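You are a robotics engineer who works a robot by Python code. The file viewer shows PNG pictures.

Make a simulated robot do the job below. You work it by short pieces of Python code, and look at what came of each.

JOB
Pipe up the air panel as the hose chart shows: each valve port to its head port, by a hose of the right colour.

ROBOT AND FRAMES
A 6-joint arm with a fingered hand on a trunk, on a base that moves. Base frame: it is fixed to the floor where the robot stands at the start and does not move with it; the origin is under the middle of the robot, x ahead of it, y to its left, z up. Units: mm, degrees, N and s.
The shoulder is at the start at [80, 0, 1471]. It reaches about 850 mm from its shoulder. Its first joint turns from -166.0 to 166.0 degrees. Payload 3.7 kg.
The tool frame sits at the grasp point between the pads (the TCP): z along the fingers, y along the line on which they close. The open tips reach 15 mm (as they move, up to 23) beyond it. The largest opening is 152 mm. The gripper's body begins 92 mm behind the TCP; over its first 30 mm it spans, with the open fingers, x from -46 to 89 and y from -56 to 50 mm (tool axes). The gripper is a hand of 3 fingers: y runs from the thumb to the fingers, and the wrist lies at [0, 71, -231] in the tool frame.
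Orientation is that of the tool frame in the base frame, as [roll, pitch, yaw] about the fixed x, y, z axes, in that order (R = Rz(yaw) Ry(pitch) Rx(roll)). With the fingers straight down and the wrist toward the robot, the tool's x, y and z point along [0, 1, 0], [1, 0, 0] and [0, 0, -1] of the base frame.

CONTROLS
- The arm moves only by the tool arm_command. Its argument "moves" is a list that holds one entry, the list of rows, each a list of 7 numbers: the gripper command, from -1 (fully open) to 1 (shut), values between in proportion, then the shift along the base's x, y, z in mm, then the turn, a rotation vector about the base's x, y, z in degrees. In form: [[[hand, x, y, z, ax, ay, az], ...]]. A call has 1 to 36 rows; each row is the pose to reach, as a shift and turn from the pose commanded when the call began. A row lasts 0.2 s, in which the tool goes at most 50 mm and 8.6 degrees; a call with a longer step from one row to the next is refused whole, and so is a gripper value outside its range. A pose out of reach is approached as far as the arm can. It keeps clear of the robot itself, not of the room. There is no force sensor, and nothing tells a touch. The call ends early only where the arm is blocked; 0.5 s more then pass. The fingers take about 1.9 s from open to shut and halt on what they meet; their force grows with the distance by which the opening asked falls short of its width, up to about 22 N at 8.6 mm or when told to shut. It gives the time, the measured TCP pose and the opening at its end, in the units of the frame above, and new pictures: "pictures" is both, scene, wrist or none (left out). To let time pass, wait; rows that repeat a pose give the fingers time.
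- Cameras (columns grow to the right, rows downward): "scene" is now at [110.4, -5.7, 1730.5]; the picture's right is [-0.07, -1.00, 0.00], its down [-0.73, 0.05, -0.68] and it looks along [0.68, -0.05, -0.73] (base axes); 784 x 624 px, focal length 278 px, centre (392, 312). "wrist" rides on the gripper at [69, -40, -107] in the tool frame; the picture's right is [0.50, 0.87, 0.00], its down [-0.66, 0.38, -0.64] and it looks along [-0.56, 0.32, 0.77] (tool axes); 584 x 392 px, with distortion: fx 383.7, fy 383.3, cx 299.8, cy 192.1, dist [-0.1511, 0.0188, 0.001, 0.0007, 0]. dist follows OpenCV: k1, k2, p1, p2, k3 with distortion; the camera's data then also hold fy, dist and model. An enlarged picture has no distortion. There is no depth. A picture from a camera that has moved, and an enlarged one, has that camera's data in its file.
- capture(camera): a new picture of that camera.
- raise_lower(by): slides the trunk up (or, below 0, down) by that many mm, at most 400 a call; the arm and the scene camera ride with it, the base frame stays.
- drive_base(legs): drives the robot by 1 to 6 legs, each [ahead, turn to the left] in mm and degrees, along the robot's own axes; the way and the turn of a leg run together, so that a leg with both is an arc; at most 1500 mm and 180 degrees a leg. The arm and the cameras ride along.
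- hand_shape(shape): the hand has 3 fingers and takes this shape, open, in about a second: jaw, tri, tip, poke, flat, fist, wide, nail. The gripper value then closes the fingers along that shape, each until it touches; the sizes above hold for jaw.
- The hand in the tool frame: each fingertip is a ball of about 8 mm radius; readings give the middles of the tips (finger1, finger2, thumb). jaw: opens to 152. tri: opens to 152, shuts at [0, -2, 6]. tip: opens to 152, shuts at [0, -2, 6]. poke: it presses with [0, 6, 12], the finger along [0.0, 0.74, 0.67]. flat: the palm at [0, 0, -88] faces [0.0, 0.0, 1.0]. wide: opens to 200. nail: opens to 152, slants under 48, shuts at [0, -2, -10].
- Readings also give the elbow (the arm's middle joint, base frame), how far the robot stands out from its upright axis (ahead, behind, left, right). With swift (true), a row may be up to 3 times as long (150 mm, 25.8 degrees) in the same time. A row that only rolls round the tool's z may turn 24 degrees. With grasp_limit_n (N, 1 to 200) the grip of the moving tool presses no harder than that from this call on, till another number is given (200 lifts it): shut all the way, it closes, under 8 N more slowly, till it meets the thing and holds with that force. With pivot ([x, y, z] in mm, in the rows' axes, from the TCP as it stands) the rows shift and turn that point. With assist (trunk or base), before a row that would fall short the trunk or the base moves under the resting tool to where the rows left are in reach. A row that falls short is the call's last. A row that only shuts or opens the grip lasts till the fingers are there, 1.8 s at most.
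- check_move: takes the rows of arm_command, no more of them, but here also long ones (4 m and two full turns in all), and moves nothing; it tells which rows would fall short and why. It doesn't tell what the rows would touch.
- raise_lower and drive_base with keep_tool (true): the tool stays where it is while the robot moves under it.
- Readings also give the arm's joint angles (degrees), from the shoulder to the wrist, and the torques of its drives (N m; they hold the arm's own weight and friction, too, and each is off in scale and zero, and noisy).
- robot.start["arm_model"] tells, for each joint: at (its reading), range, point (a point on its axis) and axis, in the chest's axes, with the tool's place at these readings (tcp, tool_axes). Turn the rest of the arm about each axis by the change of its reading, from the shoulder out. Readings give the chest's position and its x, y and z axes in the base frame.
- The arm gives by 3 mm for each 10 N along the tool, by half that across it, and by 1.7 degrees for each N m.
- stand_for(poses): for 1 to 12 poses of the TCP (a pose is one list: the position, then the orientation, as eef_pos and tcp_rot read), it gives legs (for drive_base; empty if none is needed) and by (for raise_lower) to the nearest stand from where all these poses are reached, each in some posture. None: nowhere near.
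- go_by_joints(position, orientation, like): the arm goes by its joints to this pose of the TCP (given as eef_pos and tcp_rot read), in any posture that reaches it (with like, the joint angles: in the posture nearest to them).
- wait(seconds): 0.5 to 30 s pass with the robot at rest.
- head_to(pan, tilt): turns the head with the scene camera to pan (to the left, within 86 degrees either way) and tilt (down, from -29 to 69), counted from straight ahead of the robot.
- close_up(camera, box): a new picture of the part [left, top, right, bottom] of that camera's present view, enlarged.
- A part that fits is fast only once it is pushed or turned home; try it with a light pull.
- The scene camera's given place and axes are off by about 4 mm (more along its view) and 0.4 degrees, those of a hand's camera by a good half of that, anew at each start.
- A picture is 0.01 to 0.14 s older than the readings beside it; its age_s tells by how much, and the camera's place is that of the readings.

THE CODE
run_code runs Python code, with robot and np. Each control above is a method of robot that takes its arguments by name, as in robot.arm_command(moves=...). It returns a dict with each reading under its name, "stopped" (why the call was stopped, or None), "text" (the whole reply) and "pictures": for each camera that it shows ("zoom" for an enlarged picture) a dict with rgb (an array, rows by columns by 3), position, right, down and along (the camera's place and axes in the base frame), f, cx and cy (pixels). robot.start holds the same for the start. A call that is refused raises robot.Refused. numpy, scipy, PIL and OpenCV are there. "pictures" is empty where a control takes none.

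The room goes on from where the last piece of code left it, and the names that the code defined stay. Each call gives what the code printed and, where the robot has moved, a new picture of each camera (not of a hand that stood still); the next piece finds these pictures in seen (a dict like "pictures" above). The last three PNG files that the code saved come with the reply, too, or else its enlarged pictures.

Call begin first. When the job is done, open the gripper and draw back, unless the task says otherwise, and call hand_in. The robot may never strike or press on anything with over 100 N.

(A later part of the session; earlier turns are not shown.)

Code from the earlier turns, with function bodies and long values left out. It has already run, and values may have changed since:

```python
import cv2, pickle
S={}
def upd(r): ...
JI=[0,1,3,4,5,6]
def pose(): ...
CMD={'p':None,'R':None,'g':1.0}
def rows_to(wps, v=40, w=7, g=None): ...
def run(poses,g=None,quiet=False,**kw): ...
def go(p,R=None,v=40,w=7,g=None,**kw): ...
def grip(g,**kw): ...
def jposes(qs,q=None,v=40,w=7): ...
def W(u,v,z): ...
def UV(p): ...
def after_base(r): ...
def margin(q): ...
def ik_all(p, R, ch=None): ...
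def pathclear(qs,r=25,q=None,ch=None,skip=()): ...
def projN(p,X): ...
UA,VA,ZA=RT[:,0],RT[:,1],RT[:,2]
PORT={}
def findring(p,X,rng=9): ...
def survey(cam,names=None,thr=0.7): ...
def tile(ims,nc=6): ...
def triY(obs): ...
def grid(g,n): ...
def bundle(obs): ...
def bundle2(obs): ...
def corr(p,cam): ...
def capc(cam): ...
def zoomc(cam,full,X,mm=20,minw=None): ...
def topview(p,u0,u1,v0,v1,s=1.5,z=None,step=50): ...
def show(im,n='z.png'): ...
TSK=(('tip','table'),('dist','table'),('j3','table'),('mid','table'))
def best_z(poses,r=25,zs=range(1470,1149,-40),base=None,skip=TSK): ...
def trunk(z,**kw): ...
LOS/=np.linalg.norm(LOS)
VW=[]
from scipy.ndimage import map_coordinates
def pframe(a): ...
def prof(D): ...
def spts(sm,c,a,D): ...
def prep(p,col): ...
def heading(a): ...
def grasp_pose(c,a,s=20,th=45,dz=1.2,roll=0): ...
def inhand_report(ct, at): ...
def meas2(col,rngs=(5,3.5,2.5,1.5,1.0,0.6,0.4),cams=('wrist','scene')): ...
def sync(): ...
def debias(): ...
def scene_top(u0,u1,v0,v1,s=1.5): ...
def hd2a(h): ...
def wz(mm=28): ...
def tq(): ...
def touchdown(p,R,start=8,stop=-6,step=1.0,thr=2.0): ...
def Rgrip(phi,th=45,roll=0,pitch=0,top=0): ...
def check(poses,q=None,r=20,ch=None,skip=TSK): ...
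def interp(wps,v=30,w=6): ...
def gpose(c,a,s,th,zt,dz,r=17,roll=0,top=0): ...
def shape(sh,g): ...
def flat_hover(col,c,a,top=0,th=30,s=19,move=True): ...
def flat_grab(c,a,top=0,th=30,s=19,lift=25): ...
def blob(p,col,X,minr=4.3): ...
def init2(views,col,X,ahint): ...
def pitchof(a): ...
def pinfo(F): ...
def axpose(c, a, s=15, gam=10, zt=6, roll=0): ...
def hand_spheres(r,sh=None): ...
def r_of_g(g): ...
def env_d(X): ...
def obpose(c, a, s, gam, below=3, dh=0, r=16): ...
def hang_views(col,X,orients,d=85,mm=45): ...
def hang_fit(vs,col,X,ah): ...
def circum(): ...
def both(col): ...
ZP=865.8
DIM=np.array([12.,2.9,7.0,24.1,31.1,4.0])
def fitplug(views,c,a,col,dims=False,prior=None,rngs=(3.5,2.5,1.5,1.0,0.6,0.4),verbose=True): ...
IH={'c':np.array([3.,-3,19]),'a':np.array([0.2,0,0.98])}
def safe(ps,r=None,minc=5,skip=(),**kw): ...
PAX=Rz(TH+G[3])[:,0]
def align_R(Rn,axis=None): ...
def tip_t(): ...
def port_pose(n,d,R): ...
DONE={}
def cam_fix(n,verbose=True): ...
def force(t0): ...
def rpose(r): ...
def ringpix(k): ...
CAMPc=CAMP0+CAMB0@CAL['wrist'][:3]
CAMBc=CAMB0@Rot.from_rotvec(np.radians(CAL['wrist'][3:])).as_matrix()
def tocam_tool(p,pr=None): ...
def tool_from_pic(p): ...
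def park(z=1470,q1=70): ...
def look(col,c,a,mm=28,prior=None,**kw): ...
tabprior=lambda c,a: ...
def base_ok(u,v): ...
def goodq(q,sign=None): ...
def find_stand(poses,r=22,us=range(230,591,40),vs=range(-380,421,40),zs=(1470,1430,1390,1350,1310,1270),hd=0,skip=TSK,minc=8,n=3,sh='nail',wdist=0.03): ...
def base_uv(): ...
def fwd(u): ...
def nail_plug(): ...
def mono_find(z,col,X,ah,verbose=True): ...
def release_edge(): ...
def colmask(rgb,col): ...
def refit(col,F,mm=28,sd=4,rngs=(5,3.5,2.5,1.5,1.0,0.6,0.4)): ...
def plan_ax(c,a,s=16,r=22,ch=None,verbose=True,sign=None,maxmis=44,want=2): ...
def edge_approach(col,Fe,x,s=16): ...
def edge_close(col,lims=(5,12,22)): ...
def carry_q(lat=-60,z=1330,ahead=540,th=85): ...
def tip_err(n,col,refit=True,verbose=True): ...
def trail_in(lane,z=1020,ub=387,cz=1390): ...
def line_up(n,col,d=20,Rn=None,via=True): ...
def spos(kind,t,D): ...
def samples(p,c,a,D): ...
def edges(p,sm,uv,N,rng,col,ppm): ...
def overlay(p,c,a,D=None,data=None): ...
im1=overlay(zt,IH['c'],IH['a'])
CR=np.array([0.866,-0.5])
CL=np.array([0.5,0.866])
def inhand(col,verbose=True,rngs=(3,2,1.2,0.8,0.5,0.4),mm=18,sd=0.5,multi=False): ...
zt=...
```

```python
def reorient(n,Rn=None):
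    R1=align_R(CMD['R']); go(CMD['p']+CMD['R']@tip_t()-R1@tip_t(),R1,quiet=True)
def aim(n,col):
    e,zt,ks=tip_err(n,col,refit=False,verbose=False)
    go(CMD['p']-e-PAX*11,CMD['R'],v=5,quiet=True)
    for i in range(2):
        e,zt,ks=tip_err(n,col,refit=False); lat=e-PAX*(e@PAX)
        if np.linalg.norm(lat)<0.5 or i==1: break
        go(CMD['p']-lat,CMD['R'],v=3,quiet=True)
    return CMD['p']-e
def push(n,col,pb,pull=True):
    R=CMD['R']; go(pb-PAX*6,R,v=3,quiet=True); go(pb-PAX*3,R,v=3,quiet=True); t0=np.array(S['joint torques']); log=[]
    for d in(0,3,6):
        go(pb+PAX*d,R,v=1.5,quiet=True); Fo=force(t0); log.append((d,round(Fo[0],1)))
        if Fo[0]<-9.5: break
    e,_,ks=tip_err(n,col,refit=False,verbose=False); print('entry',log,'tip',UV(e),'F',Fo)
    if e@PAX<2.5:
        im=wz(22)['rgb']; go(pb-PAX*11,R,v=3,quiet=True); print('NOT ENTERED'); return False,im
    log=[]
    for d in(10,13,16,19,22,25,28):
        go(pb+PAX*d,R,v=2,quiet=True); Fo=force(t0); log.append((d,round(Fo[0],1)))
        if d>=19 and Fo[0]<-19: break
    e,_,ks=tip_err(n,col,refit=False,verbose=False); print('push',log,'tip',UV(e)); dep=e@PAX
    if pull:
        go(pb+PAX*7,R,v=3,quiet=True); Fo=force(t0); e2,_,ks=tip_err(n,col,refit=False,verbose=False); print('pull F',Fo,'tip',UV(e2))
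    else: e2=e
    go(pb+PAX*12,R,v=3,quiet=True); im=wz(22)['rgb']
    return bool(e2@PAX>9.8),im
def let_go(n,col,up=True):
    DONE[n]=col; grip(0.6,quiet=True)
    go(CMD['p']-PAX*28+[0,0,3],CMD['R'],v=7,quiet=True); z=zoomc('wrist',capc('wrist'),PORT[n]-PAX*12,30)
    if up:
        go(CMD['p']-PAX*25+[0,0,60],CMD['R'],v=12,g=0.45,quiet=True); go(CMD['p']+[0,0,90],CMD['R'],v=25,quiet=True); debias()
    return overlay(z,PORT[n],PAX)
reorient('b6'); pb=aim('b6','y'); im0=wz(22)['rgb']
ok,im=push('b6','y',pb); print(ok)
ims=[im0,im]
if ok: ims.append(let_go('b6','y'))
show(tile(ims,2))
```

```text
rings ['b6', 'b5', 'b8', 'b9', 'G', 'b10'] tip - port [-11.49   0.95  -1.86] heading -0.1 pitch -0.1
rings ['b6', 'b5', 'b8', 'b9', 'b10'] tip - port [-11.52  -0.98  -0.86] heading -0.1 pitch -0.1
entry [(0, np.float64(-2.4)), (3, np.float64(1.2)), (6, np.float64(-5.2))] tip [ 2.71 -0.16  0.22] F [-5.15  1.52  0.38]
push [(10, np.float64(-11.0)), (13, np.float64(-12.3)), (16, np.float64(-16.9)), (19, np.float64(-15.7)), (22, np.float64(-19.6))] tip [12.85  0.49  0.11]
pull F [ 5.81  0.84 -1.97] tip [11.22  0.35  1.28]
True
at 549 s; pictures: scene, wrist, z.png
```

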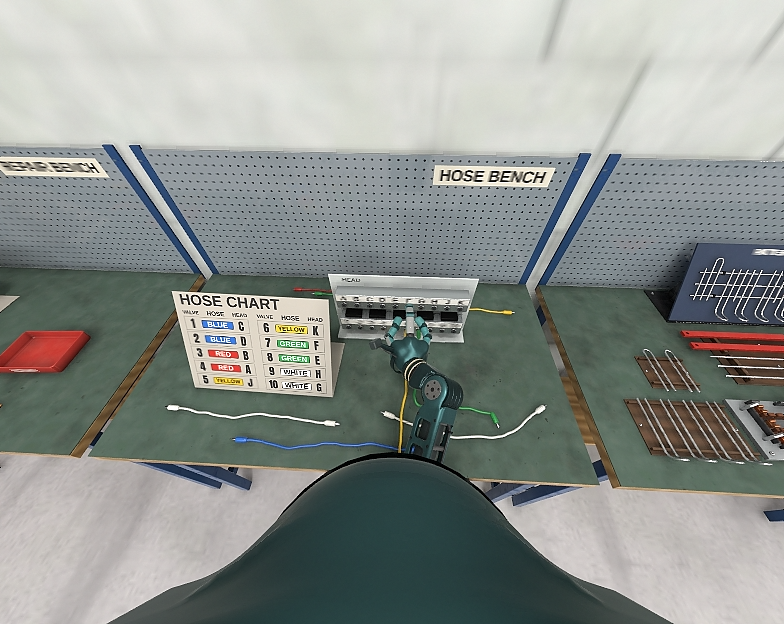

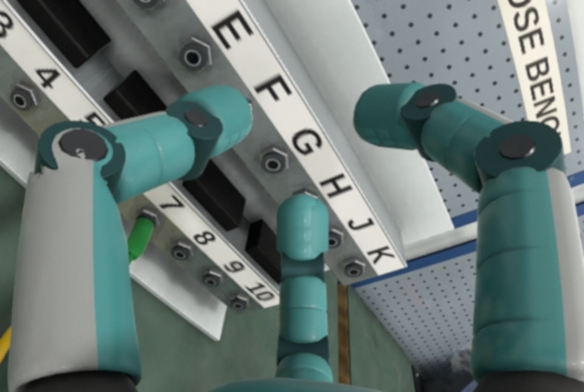

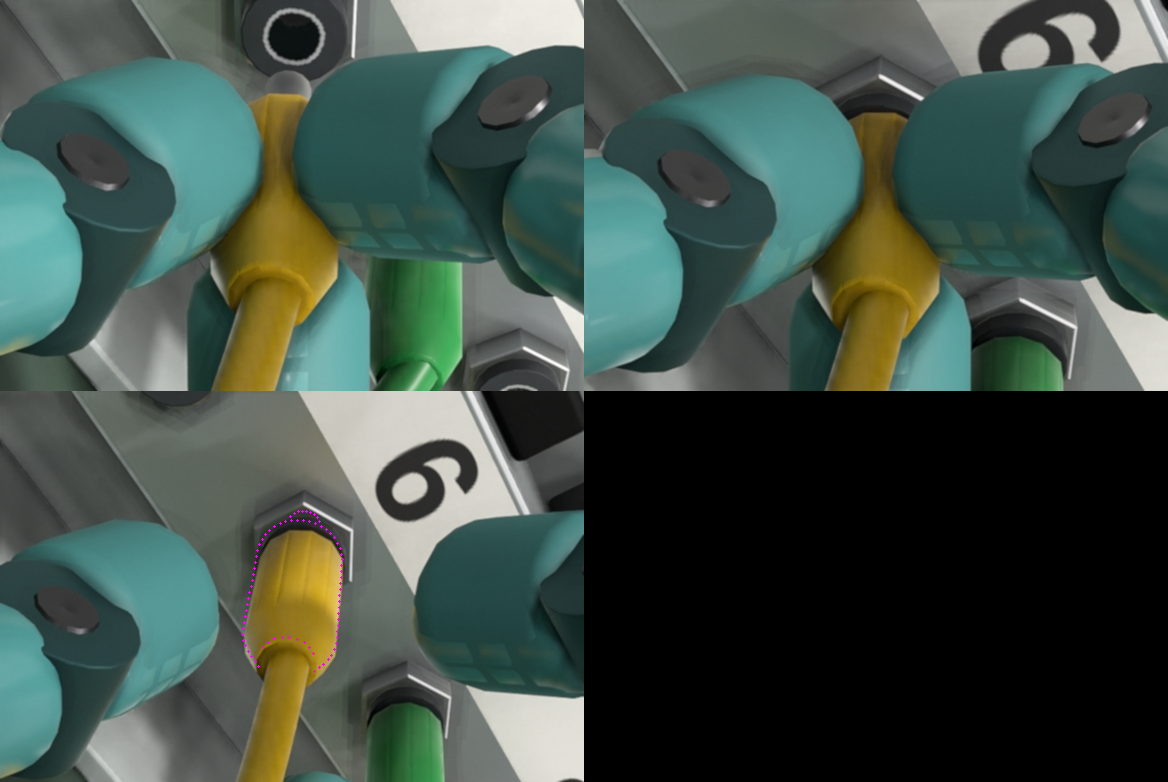

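```python
park(); fwd(250)
show(scene_top(540,1100,-560,200,1.2))
```

```text
base uv [250.66 -67.26] hd 2.1 stop None chest z 1471.0 out [302.0, 268.0, 304.0, 501.0]
at 557 s; pictures: scene, wrist, z.png
```

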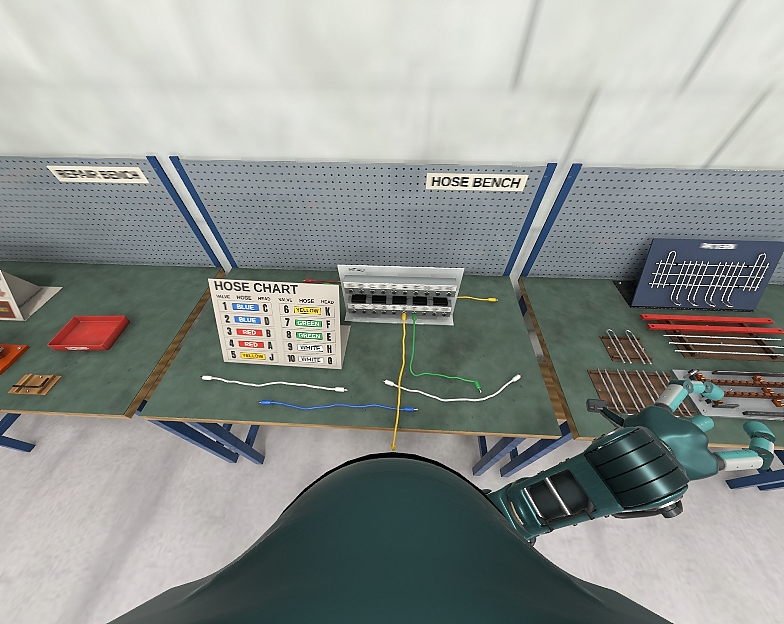

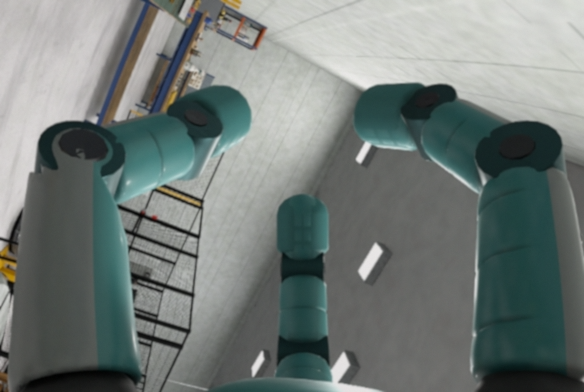

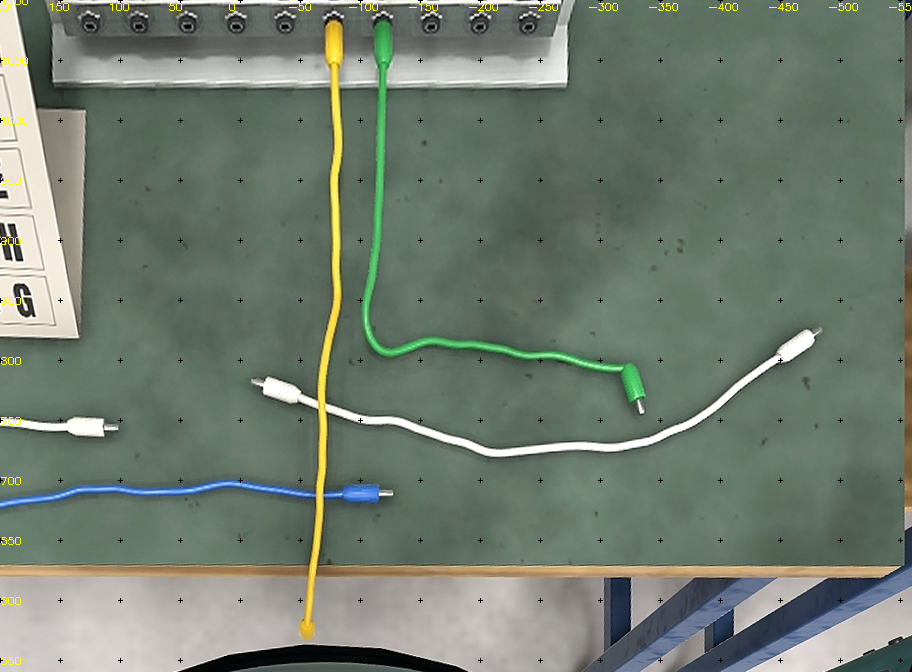

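```python
X=W(590,-60,815)
for hd,th in((180,10),(170,15),(-170,10),(180,0)):
    R=Rgrip(hd,th); print(hd,th,[np.round(q[JI]) for q in ik_all(X-R@LOS*100,R)],[np.round(q[JI]) for q in ik_all(X,R)])
st=find_stand([(X-Rgrip(180,10)@LOS*100,Rgrip(180,10),-1),(X,Rgrip(180,10),-1),(X,Rgrip(180,25),-1)],vs=(),sh='tri',minc=-50)
show(np.zeros((8,8,3),np.uint8))
```

```text
180 10 [array([  -1.,   -8.,  107.,  -35.,  -89., -122.])] [array([ -11.,   -2.,   82.,  -37.,  -79., -103.])]
170 15 [array([  -0.,   -3.,  102.,  -35.,  -98., -117.])] [array([ -9.,   3.,  76., -34., -86., -99.])]
-170 10 [array([  -1.,   -8.,  107.,  -32.,  -83., -131.])] [array([ -12.,   -4.,   84.,  -36.,  -74., -110.])]
180 0 [array([  -2.,  -17.,  113.,  -36.,  -79., -114.])] [array([-14.,  -9.,  88., -41., -73., -94.])]
(251, -67, 1430) 18.4 [[-4, -7, 115, -35, -96, -127], [-15, -4, 93, -36, -87, -107], [-12, 7, 79, -33, -95, -116]] (-12.8, 'prox', 'table')
(251, -67, 1470) 18.0 [[-4, -8, 107, -35, -89, -121], [-15, -2, 82, -36, -80, -102], [-12, 9, 67, -33, -86, -110]] (-12.8, 'prox', 'table')
(230, -67, 1470) 17.8 [[-4, -5, 104, -35, -89, -122], [-14, 1, 79, -37, -79, -103], [-11, 13, 61, -33, -85, -110]] (-12.8, 'prox', 'table')
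at 557 s; pictures: z.png
```

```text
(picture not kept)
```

```python
def goto(p,R,r=None,g=None,minc=15,skip=(),v=40,w=7,sign=None,via=None,**kw):
    r=r or r_of_g(min(CMD['g'],g if g is not None else 1))
    qs=[q for q in ik_all(p,R) if margin(q)>1 and q[5]<0 and abs(q[0])<120 and (not sign or q[6]*sign>0)]
    if not qs: raise RuntimeError('no ik')
    q=min(qs,key=lambda q:np.abs(q-S['joint angles']).sum()); L=(via or [])+[q]; c=pathclear(L,r,skip=skip)
    if c[0]<minc: raise RuntimeError('clearance %s'%(c,))
    ps=jposes(L,v=v,w=w); ps[-1]=(np.array(p,float),R)
    return run(ps,g,**kw)
R=Rgrip(180,10)
goto(X-R@LOS*100+[0,0,40],R,g=0.0,sign=-1,quiet=True); go(X-R@LOS*100,R,v=15,quiet=True); debias()
z=zoomc('wrist',capc('wrist'),X,60); Fe=mono_find(z,'y',X,hd2a(180)-[0,0,1.5])
Fe,z=refit('y',Fe)
res=plan_ax(Fe['c'],Fe['a'],s=16,r=22,want=4,sign=-1)
show(overlay(z,Fe['c'],Fe['a']))
```

```text
71 [9, 0, 20, 27, 10, 0] plug [588.21 -50.48 806.86] heading -61.5 pitch -89.6
75 [8, 1, 20, 28, 9, 0] plug [587.79 -52.19 809.97] heading -28.4 pitch -89.7
at 565 s; pictures: scene, wrist, z.png
```

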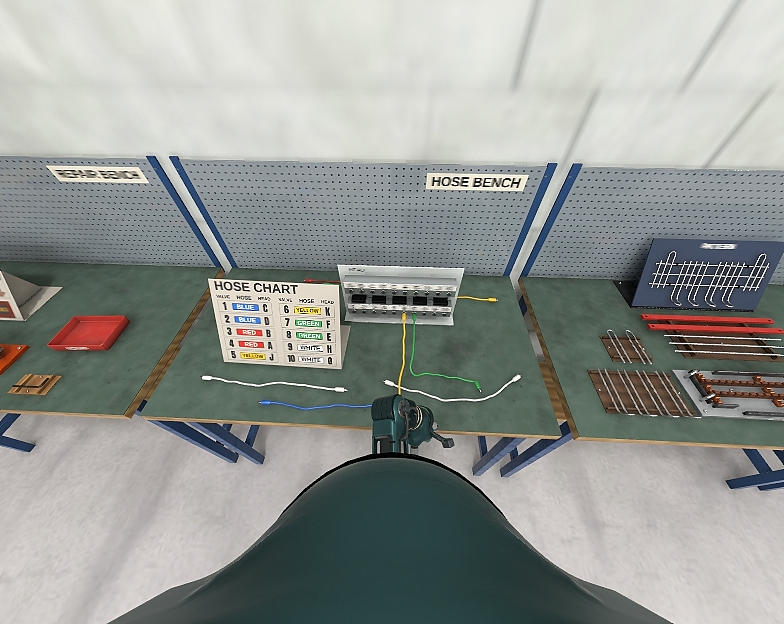

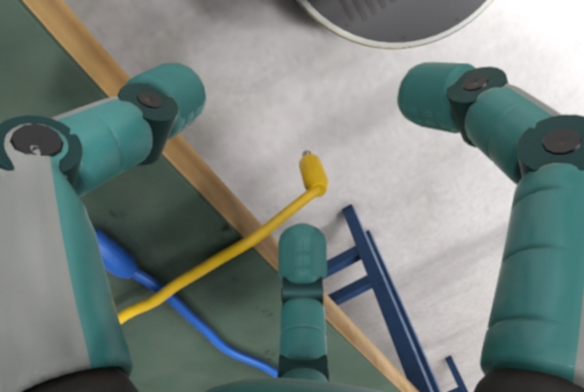

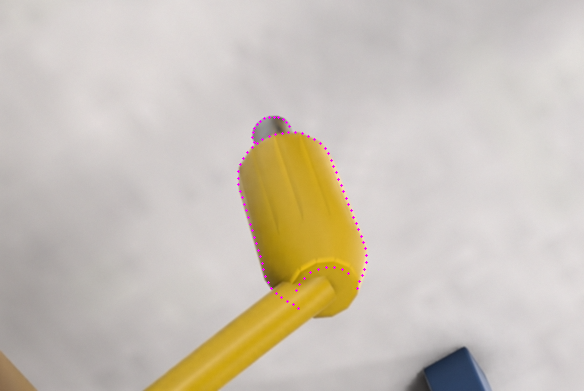

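```python
go(CMD['p']+[0,0,50],CMD['R'],v=20,quiet=True)
c0,a0=W(768,-332,ZP),hd2a(-163)
st=find_stand([gpose(c0,a0,19,30,-10,3)+(-1,),(W(560,-120,872),Rgrip(175,30),-1)])
st=find_stand([gpose(c0,a0,19,30,-10,3)+(1,),(W(560,-120,872),Rgrip(-150,30),1)])
show(np.zeros((8,8,3),np.uint8))
```

```text
(350, -60, 1470) 7.3 [[25, 32, 39, -35, -57, -155], [2, -13, 102, -34, -97, -128]] (18.6, 'j2', 'table')
(350, -67, 1470) 7.2 [[24, 31, 40, -35, -58, -155], [0, -13, 102, -33, -98, -126]] (18.6, 'j2', 'table')
(350, -100, 1470) 6.2 [[20, 28, 47, -35, -63, -153], [-9, -12, 101, -32, -103, -119]] (18.6, 'j2', 'table')
(510, 220, 1310) 2.6 [[62, 45, 51, -13, -64, 154], [87, -4, 129, 9, -92, 117]] (18.6, 'j2', 'table')
(510, 220, 1350) -0.2 [[62, 46, 39, -15, -54, 157], [87, -7, 123, 9, -83, 115]] (18.6, 'j2', 'table')
(470, 180, 1310) -1.2 [[56, 41, 58, -16, -68, 160], [76, -10, 135, 3, -91, 126]] (18.6, 'j2', 'table')
at 566 s; pictures: scene, wrist, z.png
```

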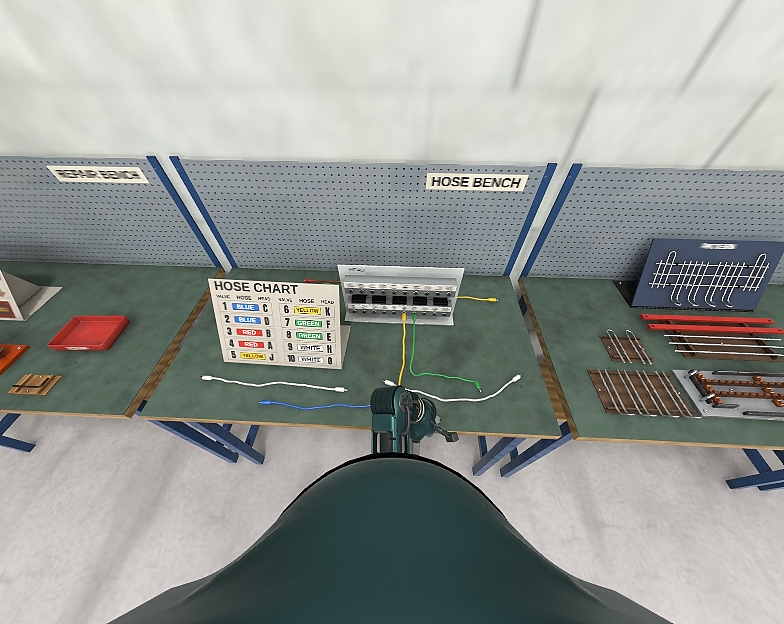

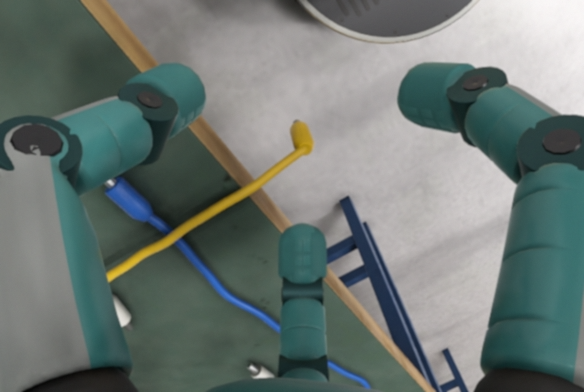

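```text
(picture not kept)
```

```python
cr,ar=c0-a0*31,-a0
st=find_stand([gpose(cr,ar,20,30,-10,3),(W(575,-120,872),Rgrip(0,30))],vs=())
def flat_hover(col,c,a,top=0,th=30,s=19,move=True,rev=False,sign=None,via=None,up=70):
    p,R=gpose(c-a*31,-a,s,th,-10,3,top=top) if rev else gpose(c,a,s,th,-10,3,top=top)
    if move: goto(p+[0,0,up],R,g=0.55,minc=5,quiet=True,sign=sign,via=via); debias()
    go(p-R@LOS*26+[0,0,4],R,v=15,g=0.55,quiet=True); debias()
    Ft,z=look(col,c,a,prior=tabprior,rngs=(6,4,2.5,1.5,1.0,0.6,0.4)); print('plug',UV(Ft['c']),round(heading(Ft['a']),1))
    return Ft,z
show(np.zeros((8,8,3),np.uint8))
```

```text
at 566 s; pictures: z.png
```

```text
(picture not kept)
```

```python
for hd in(0,-30,-60,-90,40):
  for th in(30,10):
    print(hd,th,end=': '); st=find_stand([gpose(cr,ar,20,30,-10,3),(W(580,-120,872),Rgrip(hd,th))],n=1)
    if not st: print()
show(np.zeros((8,8,3),np.uint8))
```

```text
0 30: (230, -380, 1470) 9.5 [[4, 24, 54, 34, -86, 25], [-47, -4, 94, 20, -61, 92]] (18.6, 'j2', 'table')
0 10: (230, -260, 1470) 12.9 [[20, 31, 42, 31, -89, 9], [-17, -4, 97, 36, -93, 75]] (18.6, 'j2', 'table')
-30 30: (230, -340, 1470) 9.9 [[9, 25, 52, 33, -88, 20], [-52, -5, 94, -2, -55, 133]] (18.6, 'j2', 'table')
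-30 10: (230, -300, 1470) 11.0 [[15, 27, 48, 32, -89, 15], [-29, -5, 98, 28, -70, 111]] (18.6, 'j2', 'table')
-60 30: (230, -220, 1470) 6.6 [[24, 36, 31, 29, -87, 3], [-39, -12, 101, -13, -57, 154]] (18.6, 'j2', 'table')
-60 10: (230, -300, 1470) 10.2 [[15, 27, 48, 32, -89, 15], [-36, -6, 99, 9, -58, 150]] (18.6, 'j2', 'table')
-90 30: (270, -380, 1470) 9.6 [[4, 15, 68, 34, -90, 27], [-64, 16, 68, -34, -76, -149]] (18.6, 'j2', 'table')
-90 10: (310, -380, 1470) 9.4 [[5, 8, 78, 34, -93, 28], [-64, -1, 93, -27, -68, -144]] (18.6, 'j2', 'table')
40 30: (230, -340, 1470) 10.7 [[9, 25, 52, 33, -88, 20], [-26, -4, 94, 34, -92, 37]] (18.6, 'j2', 'table')
40 10: (310, -380, 1470) 1.7 [[5, 8, 78, 34, -93, 28], [-43, 2, 91, 35, -101, 64]] (18.6, 'j2', 'table')
at 566 s; pictures: z.png
```

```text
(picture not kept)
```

```python
for top in(0,1,2):
    for hd in(17,-20,50):
        print(top,hd,end=': '); st=find_stand([gpose(cr,ar,20,30,-10,3,top=top),(W(580,-120,872),Rgrip(hd,15,top=top))],n=1,vs=(),us=range(150,500,25))
        if not st: print()
show(np.zeros((8,8,3),np.uint8))
```

```text
0 17: 
0 -20: 
0 50: 
1 17: (200, -67, 1430) 14.4 [[29, 34, 46, -24, -52, -86], [0, -7, 108, -35, -96, -78]] (18.6, 'j2', 'table')
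1 -20: (251, -67, 1470) 4.0 [[32, 25, 51, -23, -48, -89], [-3, -9, 101, -30, -111, -39]] (18.6, 'j2', 'table')
1 50: (175, -67, 1350) 16.4 [[27, 36, 60, -21, -67, -92], [7, -3, 122, -23, -93, -119]] (18.6, 'j2', 'table')
2 17: (150, -67, 1310) 13.3 [[38, 38, 53, 66, -58, 104], [22, -5, 127, 32, -76, 147]] (18.6, 'j2', 'table')
2 -20: (175, -67, 1350) 5.2 [[40, 35, 50, 70, -57, 96], [3, -14, 126, -17, -59, -161]] (18.6, 'j2', 'table')
2 50: (200, -67, 1390) 15.8 [[42, 33, 44, 74, -57, 87], [35, -5, 110, 55, -94, 105]] (18.6, 'j2', 'table')
at 566 s; pictures: z.png
```

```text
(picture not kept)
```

```python
go(CMD['p']+[0,0,30],CMD['R'],v=20,quiet=True); fwd(215); trunk(1430); shape('nail',0.55)
Ft,z=flat_hover('g',c0,a0,top=1,s=20,rev=True); show(overlay(z,Ft['c'],Ft['a']))
```

```text
base uv [210.02 -67.4 ] hd 2.2 stop None chest z 1470.8 out [391.0, 268.0, 304.0, 304.0]
fit inl 55 / 60 [15, 0, 14, 18, 8, 0] rms 0.11 
plug [ 766.83 -332.67  865.69] -162.0
at 577 s; pictures: scene, wrist, z.png
```

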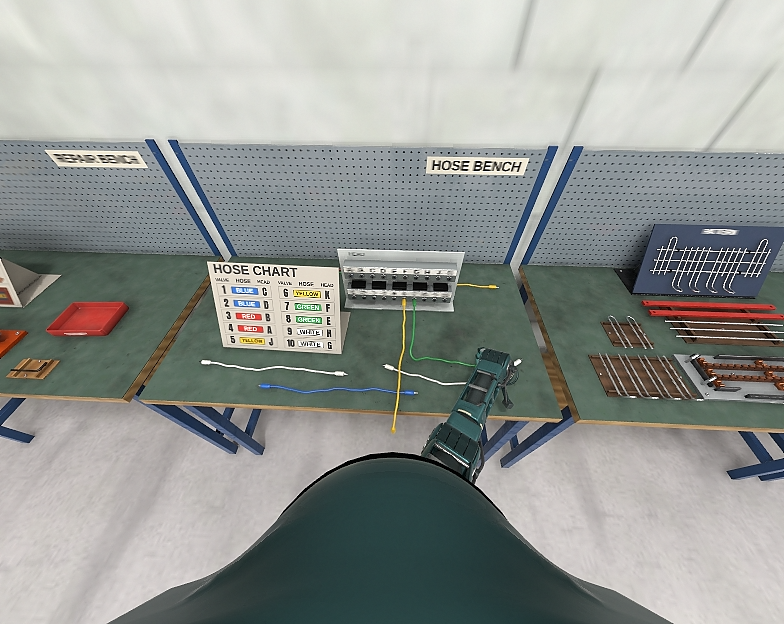

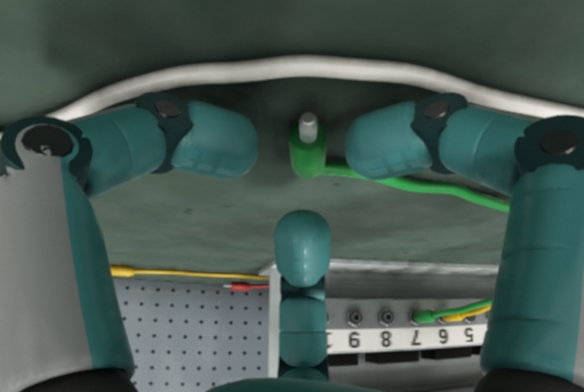

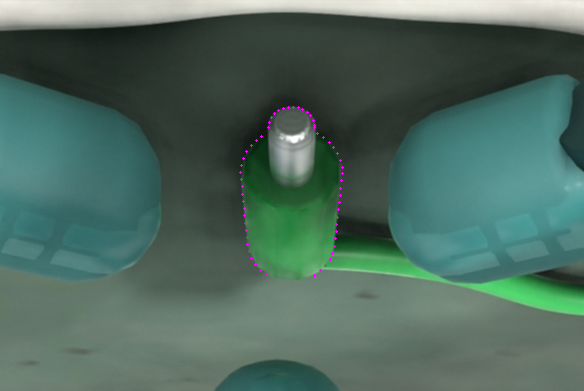

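```python
p,R=flat_grab(Ft['c']-Ft['a']*31,-Ft['a'],top=1,s=20)
assert 10<S['grip_width']<19
wps=[(W(690,-270,905),Rgrip(18,25,top=1)),(W(610,-170,895),Rgrip(15,20,top=1)),(W(578,-120,875),Rgrip(10,20,top=1))]
print(check(rows_to(wps)))
safe(rows_to(wps,v=15,w=5),skip=TSK); print(S['fingertips'])
im=scene_top(540,1100,-460,100,0.8)
grip(0.3,quiet=True); upd(robot.wait(seconds=1)); go(CMD['p']+[0,0,90],CMD['R'],v=15,quiet=True)
park()
show(tile([im,scene_top(540,1100,-560,0,0.8)],2))
```

```text
touch at 1.0 dtq -2.9 meas dz 3.0
held 13.5 [[12.8, 6.8, -9.8], [-9.7, 5.1, -11.6], [-0.4, -15.8, -10.1]]
{'q': [3, -11, 112, -34, -95, -69], 'margin': 19.8, 'err': 0.0, 'clear': (50.5, 'j2', 'table'), 'jump': 14.5}
t 588.5 stop None pos [547.1, -221.0, 874.4] rot [169.4, 17.2, 148.4] w 13.6 q [2.8, -11.4, 0.0, 111.8, -33.5, -95.0, -69.4]
[[12.8, 6.8, -9.8], [-10.7, 5.5, -11.6], [-0.4, -15.8, -10.1]]
at 601 s; pictures: scene, wrist, z.png
```

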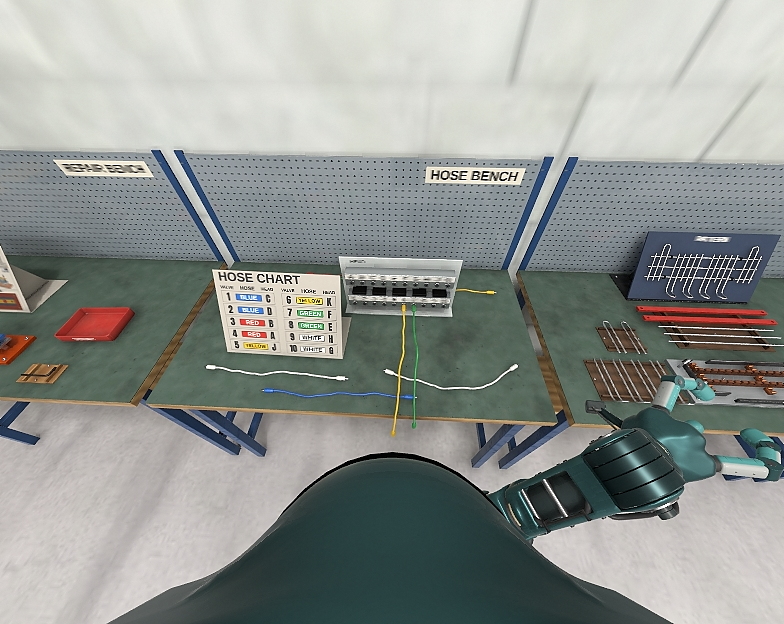

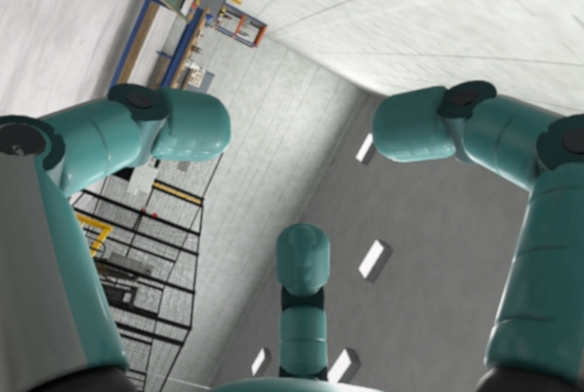

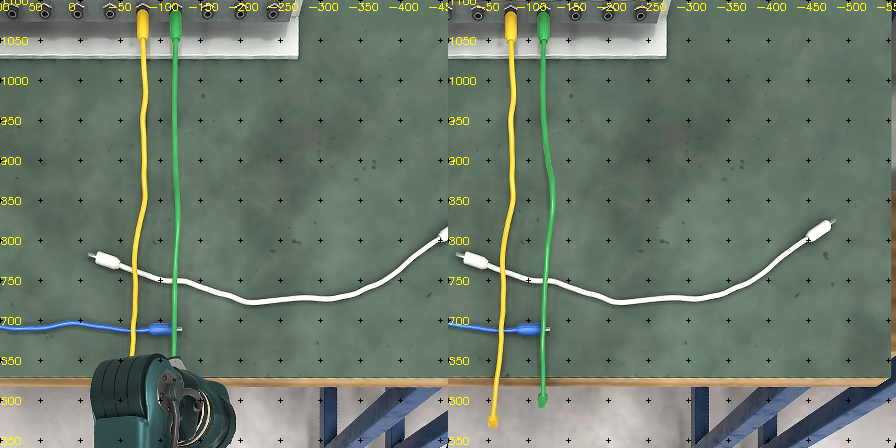

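```python
c0,a0=W(822,-478,ZP),hd2a(-53)
PLACE=(W(520,-450,860),Rgrip(-160,20),1)
st=find_stand([gpose(c0,a0,19,30,-10,3)+(1,),PLACE],vs=(),us=range(230,591,25))
show(scene_top(740,900,-550,-380,3))
```

```text
(305, -67, 1310) 15.4 [[48, 38, 64, 33, -91, 59], [63, 12, 109, -2, -87, 150]] (18.6, 'j2', 'table')
(305, -67, 1350) 15.3 [[48, 38, 55, 33, -84, 55], [63, 10, 103, -2, -79, 151]] (18.6, 'j2', 'table')
(330, -67, 1390) 15.2 [[51, 35, 51, 34, -80, 49], [67, 7, 98, 1, -71, 147]] (18.6, 'j2', 'table')
at 601 s; pictures: z.png
```

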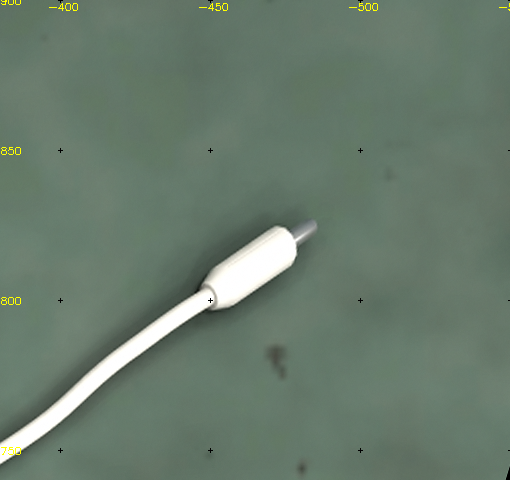

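```python
fwd(330); trunk(1390); shape('nail',0.55)
Ft,z=flat_hover('w',W(819,-475,ZP),hd2a(-55),sign=1); im1=overlay(z,Ft['c'],Ft['a']); assert Ft['n']>50
p,R=flat_grab(Ft['c'],Ft['a'])
assert 10<S['grip_width']<19
wps=[(W(810,-555,920),Rgrip(-70,30)),(W(790,-580,1130),Rgrip(-85,55))]
safe(rows_to(wps,v=20,w=5),skip=TSK); print(S['fingertips'])
show(tile([im1,scene_top(540,1000,-560,50,0.8)],2))
```

```text
base uv [330.74 -65.98] hd 2.4 stop None chest z 1466.5 out [311.0, 268.0, 304.0, 487.0]
fit inl 81 / 117 [5, 14, 14, 34, 14, 0] rms 0.12 
plug [ 817.03 -473.62  865.73] -56.8
touch at 0.0 dtq -2.3 meas dz 1.3
held 14.7 [[12.4, 7.0, -10.0], [-13.3, 8.6, -10.2], [-0.1, -16.3, -10.4]]
t 620.2 stop None pos [672.3, -713.5, 1130.1] rot [144.6, -44.9, -50.6] w 14.7 q [51.8, 40.0, 0.0, 90.1, 11.2, -86.1, 82.4]
[[12.4, 7.0, -10.0], [-13.4, 7.3, -10.5], [-0.1, -16.3, -10.4]]
at 620 s; pictures: scene, wrist, z.png
```

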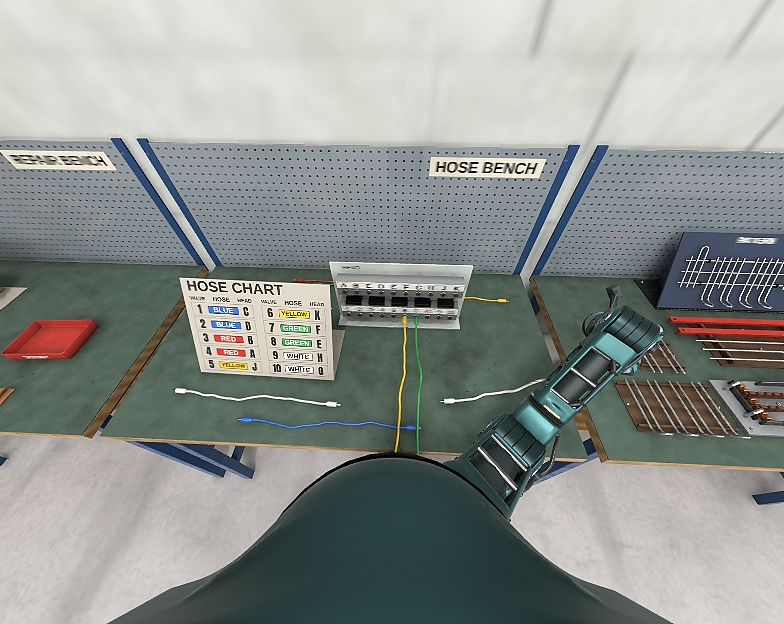

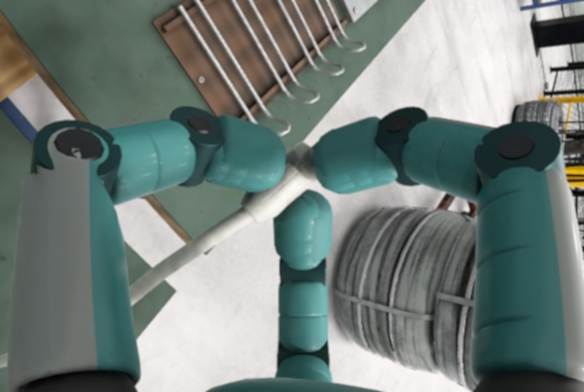

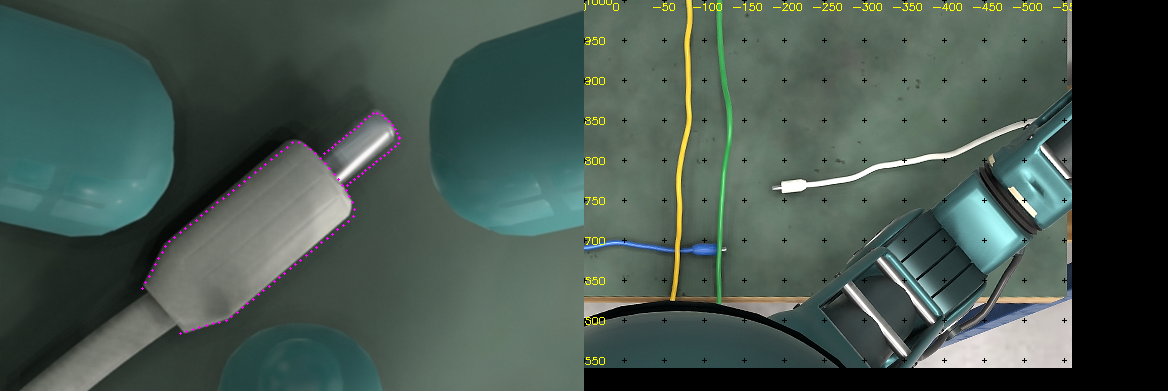

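```python
wps=[(W(880,-500,1280),Rgrip(-50,80)),(W(990,-440,1300),Rgrip(-35,85))]
print(check(rows_to(wps))); safe(rows_to(wps,v=20,w=5),quiet=True)
im=scene_top(540,1100,-560,50,0.7)
wps=[(W(860,-450,1250),Rgrip(-60,75)),(W(720,-450,1120),Rgrip(-100,50)),(W(610,-450,980),Rgrip(-140,30)),(W(520,-450,862),Rgrip(-160,20))]
print(check(rows_to(wps))); safe(rows_to(wps,v=20,w=5),quiet=True); print(S['fingertips'])
show(tile([im,scene_top(540,1100,-560,50,0.7)],2))
```

```text
{'q': [42, 46, 93, 39, -81, 43], 'margin': 25.4, 'err': 0.0, 'clear': (201.3, 'j2', 'plate'), 'jump': 4.5}
{'q': [70, 8, 98, 1, -71, 146], 'margin': 11.4, 'err': 0.0, 'clear': (52.3, 'j2', 'table'), 'jump': 8.5}
[[11.1, 7.9, -10.6], [-13.4, 7.3, -10.5], [-0.4, -15.6, -10.0]]
at 633 s; pictures: scene, wrist, z.png
```

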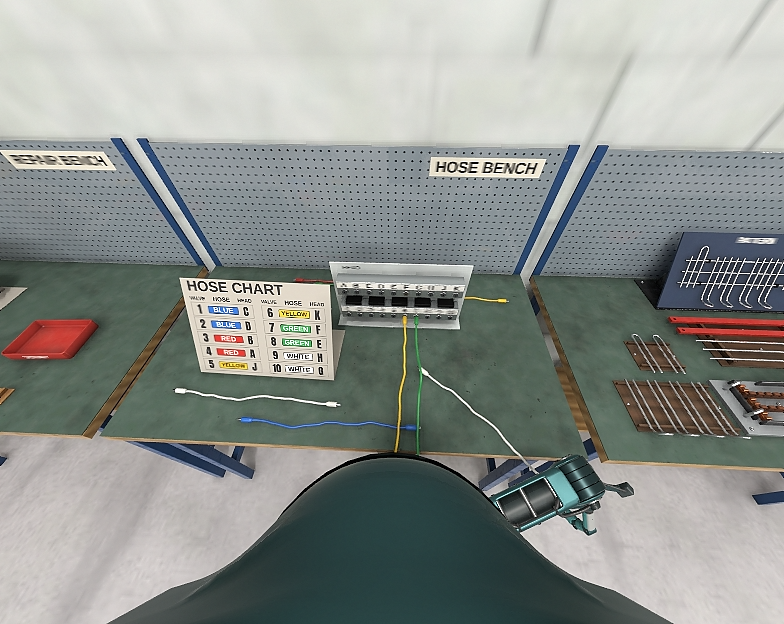

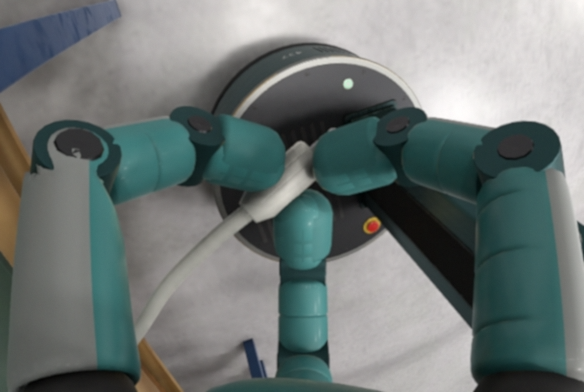

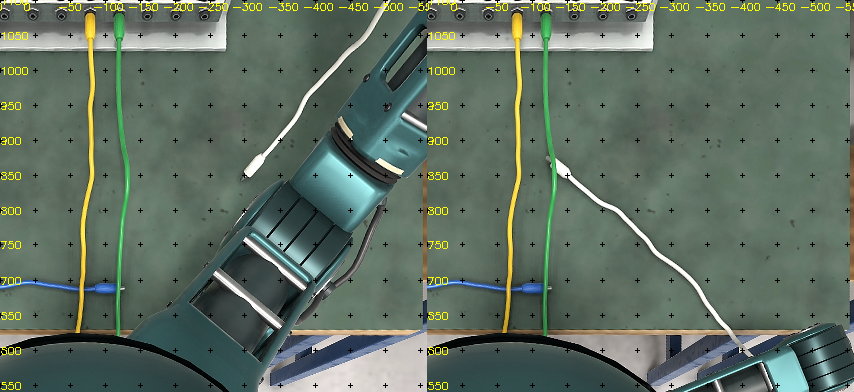

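```python
def lower_release(X,hd=-160):
    R=Rgrip(hd,5); safe(rows_to([(X,R)],v=12,w=5),r=30,minc=2,quiet=True)
    grip(0.3,quiet=True); upd(robot.wait(seconds=1))
    go(CMD['p']+[0,0,50]-UA*12,R,v=10,quiet=True); shape('tri',0.0); debias()
    return X+UA*15-[0,0,22]
def hang_look(col,X,hd=-165,ah=None,sign=1,r=24,want=6,th=15):
    R=Rgrip(hd,th); safe(rows_to([(X-R@LOS*105,R)],v=15),r=45,minc=2,g=0.0,quiet=True); debias()
    z=zoomc('wrist',capc('wrist'),X,65); Fe=mono_find(z,col,X,hd2a(hd+15)-[0,0,1.5] if ah is None else ah)
    if Fe is None: show(z['rgb']); raise RuntimeError('not found')
    Fe,z=refit(col,Fe); res=plan_ax(Fe['c'],Fe['a'],s=16,r=r,want=want,sign=sign)
    return Fe,z,res
X=lower_release(W(540,-425,790))
Fe,z,res=hang_look('w',X); show(overlay(z,Fe['c'],Fe['a']))
```

```text
Traceback (most recent call last):
  File "code101", line 14, in <module>
    Fe,z,res=hang_look('w',X); show(overlay(z,Fe['c'],Fe['a']))
             ~~~~~~~~~^^^^^^^
  File "code101", line 10, in hang_look
    if Fe is None: show(z['rgb']); raise RuntimeError('not found')
                                   ^^^^^^^^^^^^^^^^^^^^^^^^^^^^^^^
RuntimeError: not found
at 644 s; pictures: scene, wrist, z.png
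```

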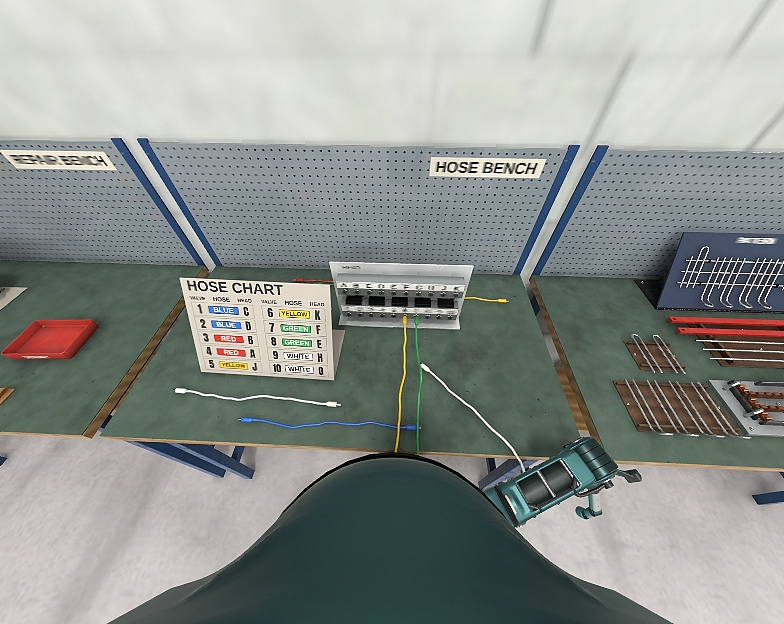

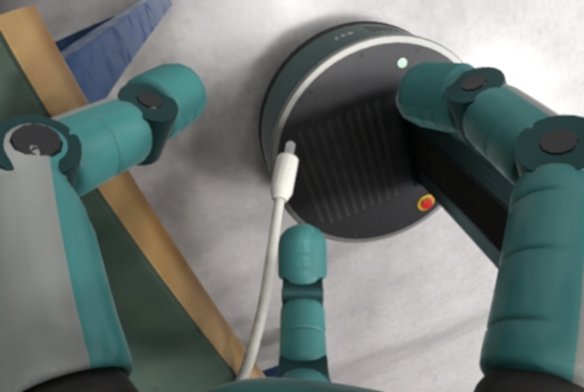

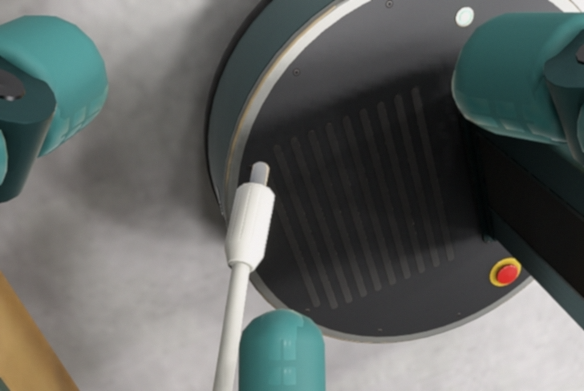

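```python
def fwd(u,keep=False):
    (u0,v0),h=base_uv(); kw={'keep_tool':True} if keep else {}
    return after_base(robot.drive_base(legs=[[float((u-u0)/np.cos(np.radians(h))),0]],**kw))
fwd(440,keep=True)
Fe,z,res=hang_look('w',X); show(overlay(z,Fe['c'],Fe['a']))
```

```text
base uv [442.06 -55.41] hd 2.4 stop None chest z 1389.2 out [268.0, 268.0, 304.0, 523.0]
88 [12, 3, 19, 36, 16, 1] plug [ 565.38 -430.6   765.73] heading -144.8 pitch -56.9
101 [11, 16, 18, 41, 15, 0] plug [ 565.27 -427.91  761.04] heading -142.0 pitch -54.0
cost,dh,el,mis,off,clear [41.8, -25, 80, 27, 5, 6.7] [ 85.   2.  88.  16. -58. 136.]
cost,dh,el,mis,off,clear [41.8, -25, 85, 31, 0, 5.6] [ 88.   2.  87.  23. -59. 133.]
cost,dh,el,mis,off,clear [42.0, -30, 85, 32, 0, 9.3] [ 87.   2.  88.  19. -57. 140.]
at 647 s; pictures: scene, wrist, z.png
```

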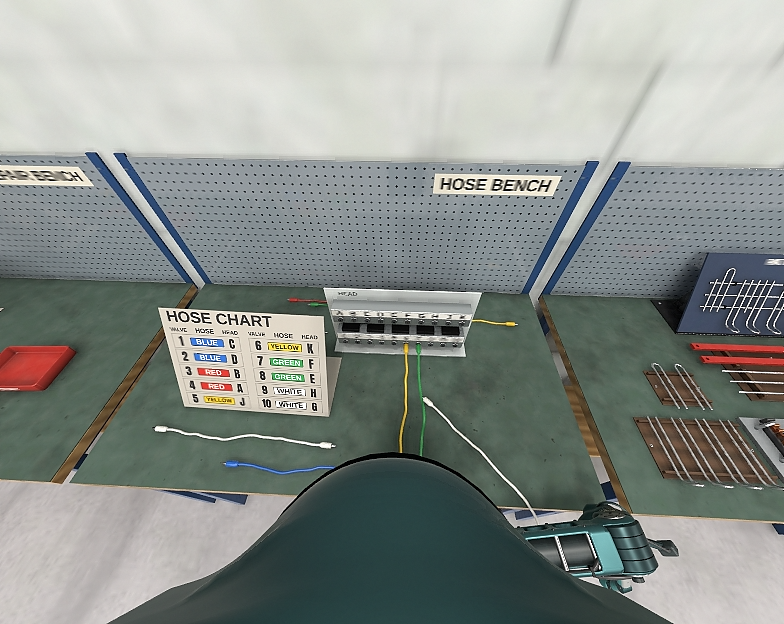

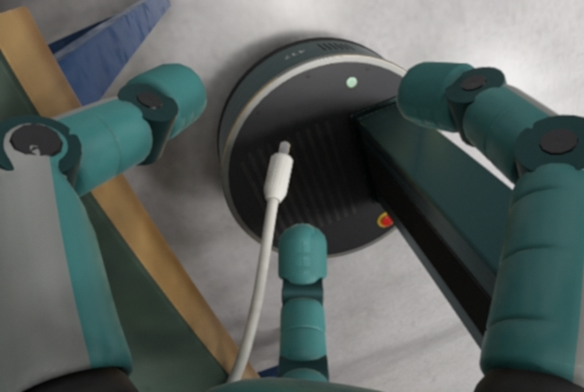

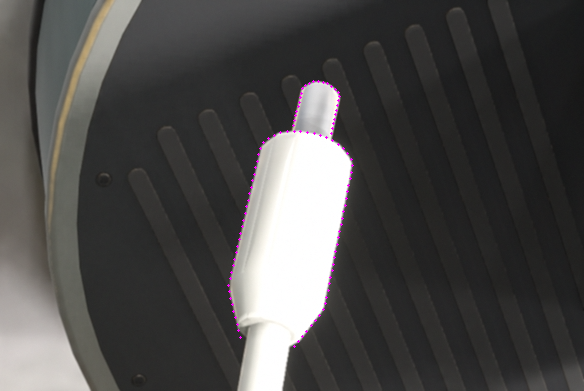

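```python
def edge_take(col,Fe,x):
    Fe,z=edge_approach(col,Fe,x); ims=[overlay(z,Fe['c'],Fe['a'])]
    edge_close(col,(5,12,22))
    Fh,zt=inhand(col,multi=True); ims.append(overlay(zt,IH['c'],IH['a'])); show(tile(ims,2))
def pick0(res): return ([x for x in res if x[4]==0]+res)[0]
edge_take('w',Fe,pick0(res))
```

```text
101 [11, 16, 18, 42, 14, 0] plug [ 564.64 -426.87  759.51] heading -142.1 pitch -54.6
F [-0.52  0.67  1.67]
103 [11, 18, 18, 43, 13, 0] plug [ 565.77 -428.68  760.05] heading -141.9 pitch -54.1
residual (tool) [ 1.71  0.39 -1.85]
[[10.5, 6.6, 4.8], [-10.5, 5.9, 5.8], [-0.5, -14.3, 5.6]] 11.9
[[9.1, 6.3, 4.6], [-8.6, 4.7, 4.9], [-0.6, -13.6, 4.7]] 13.3
[[9.1, 6.3, 4.6], [-8.6, 4.7, 4.9], [0.2, -13.5, 4.3]] 13.5
in hand tip [ 7.36 -1.43 31.5 ] a [0.235, 0.009, 0.972] s 15.7 w 13.5 cc [ 0.92 -1.92] 54 [11, 7, 14, 4, 14, 0]
at 658 s; pictures: scene, wrist, z.png
```

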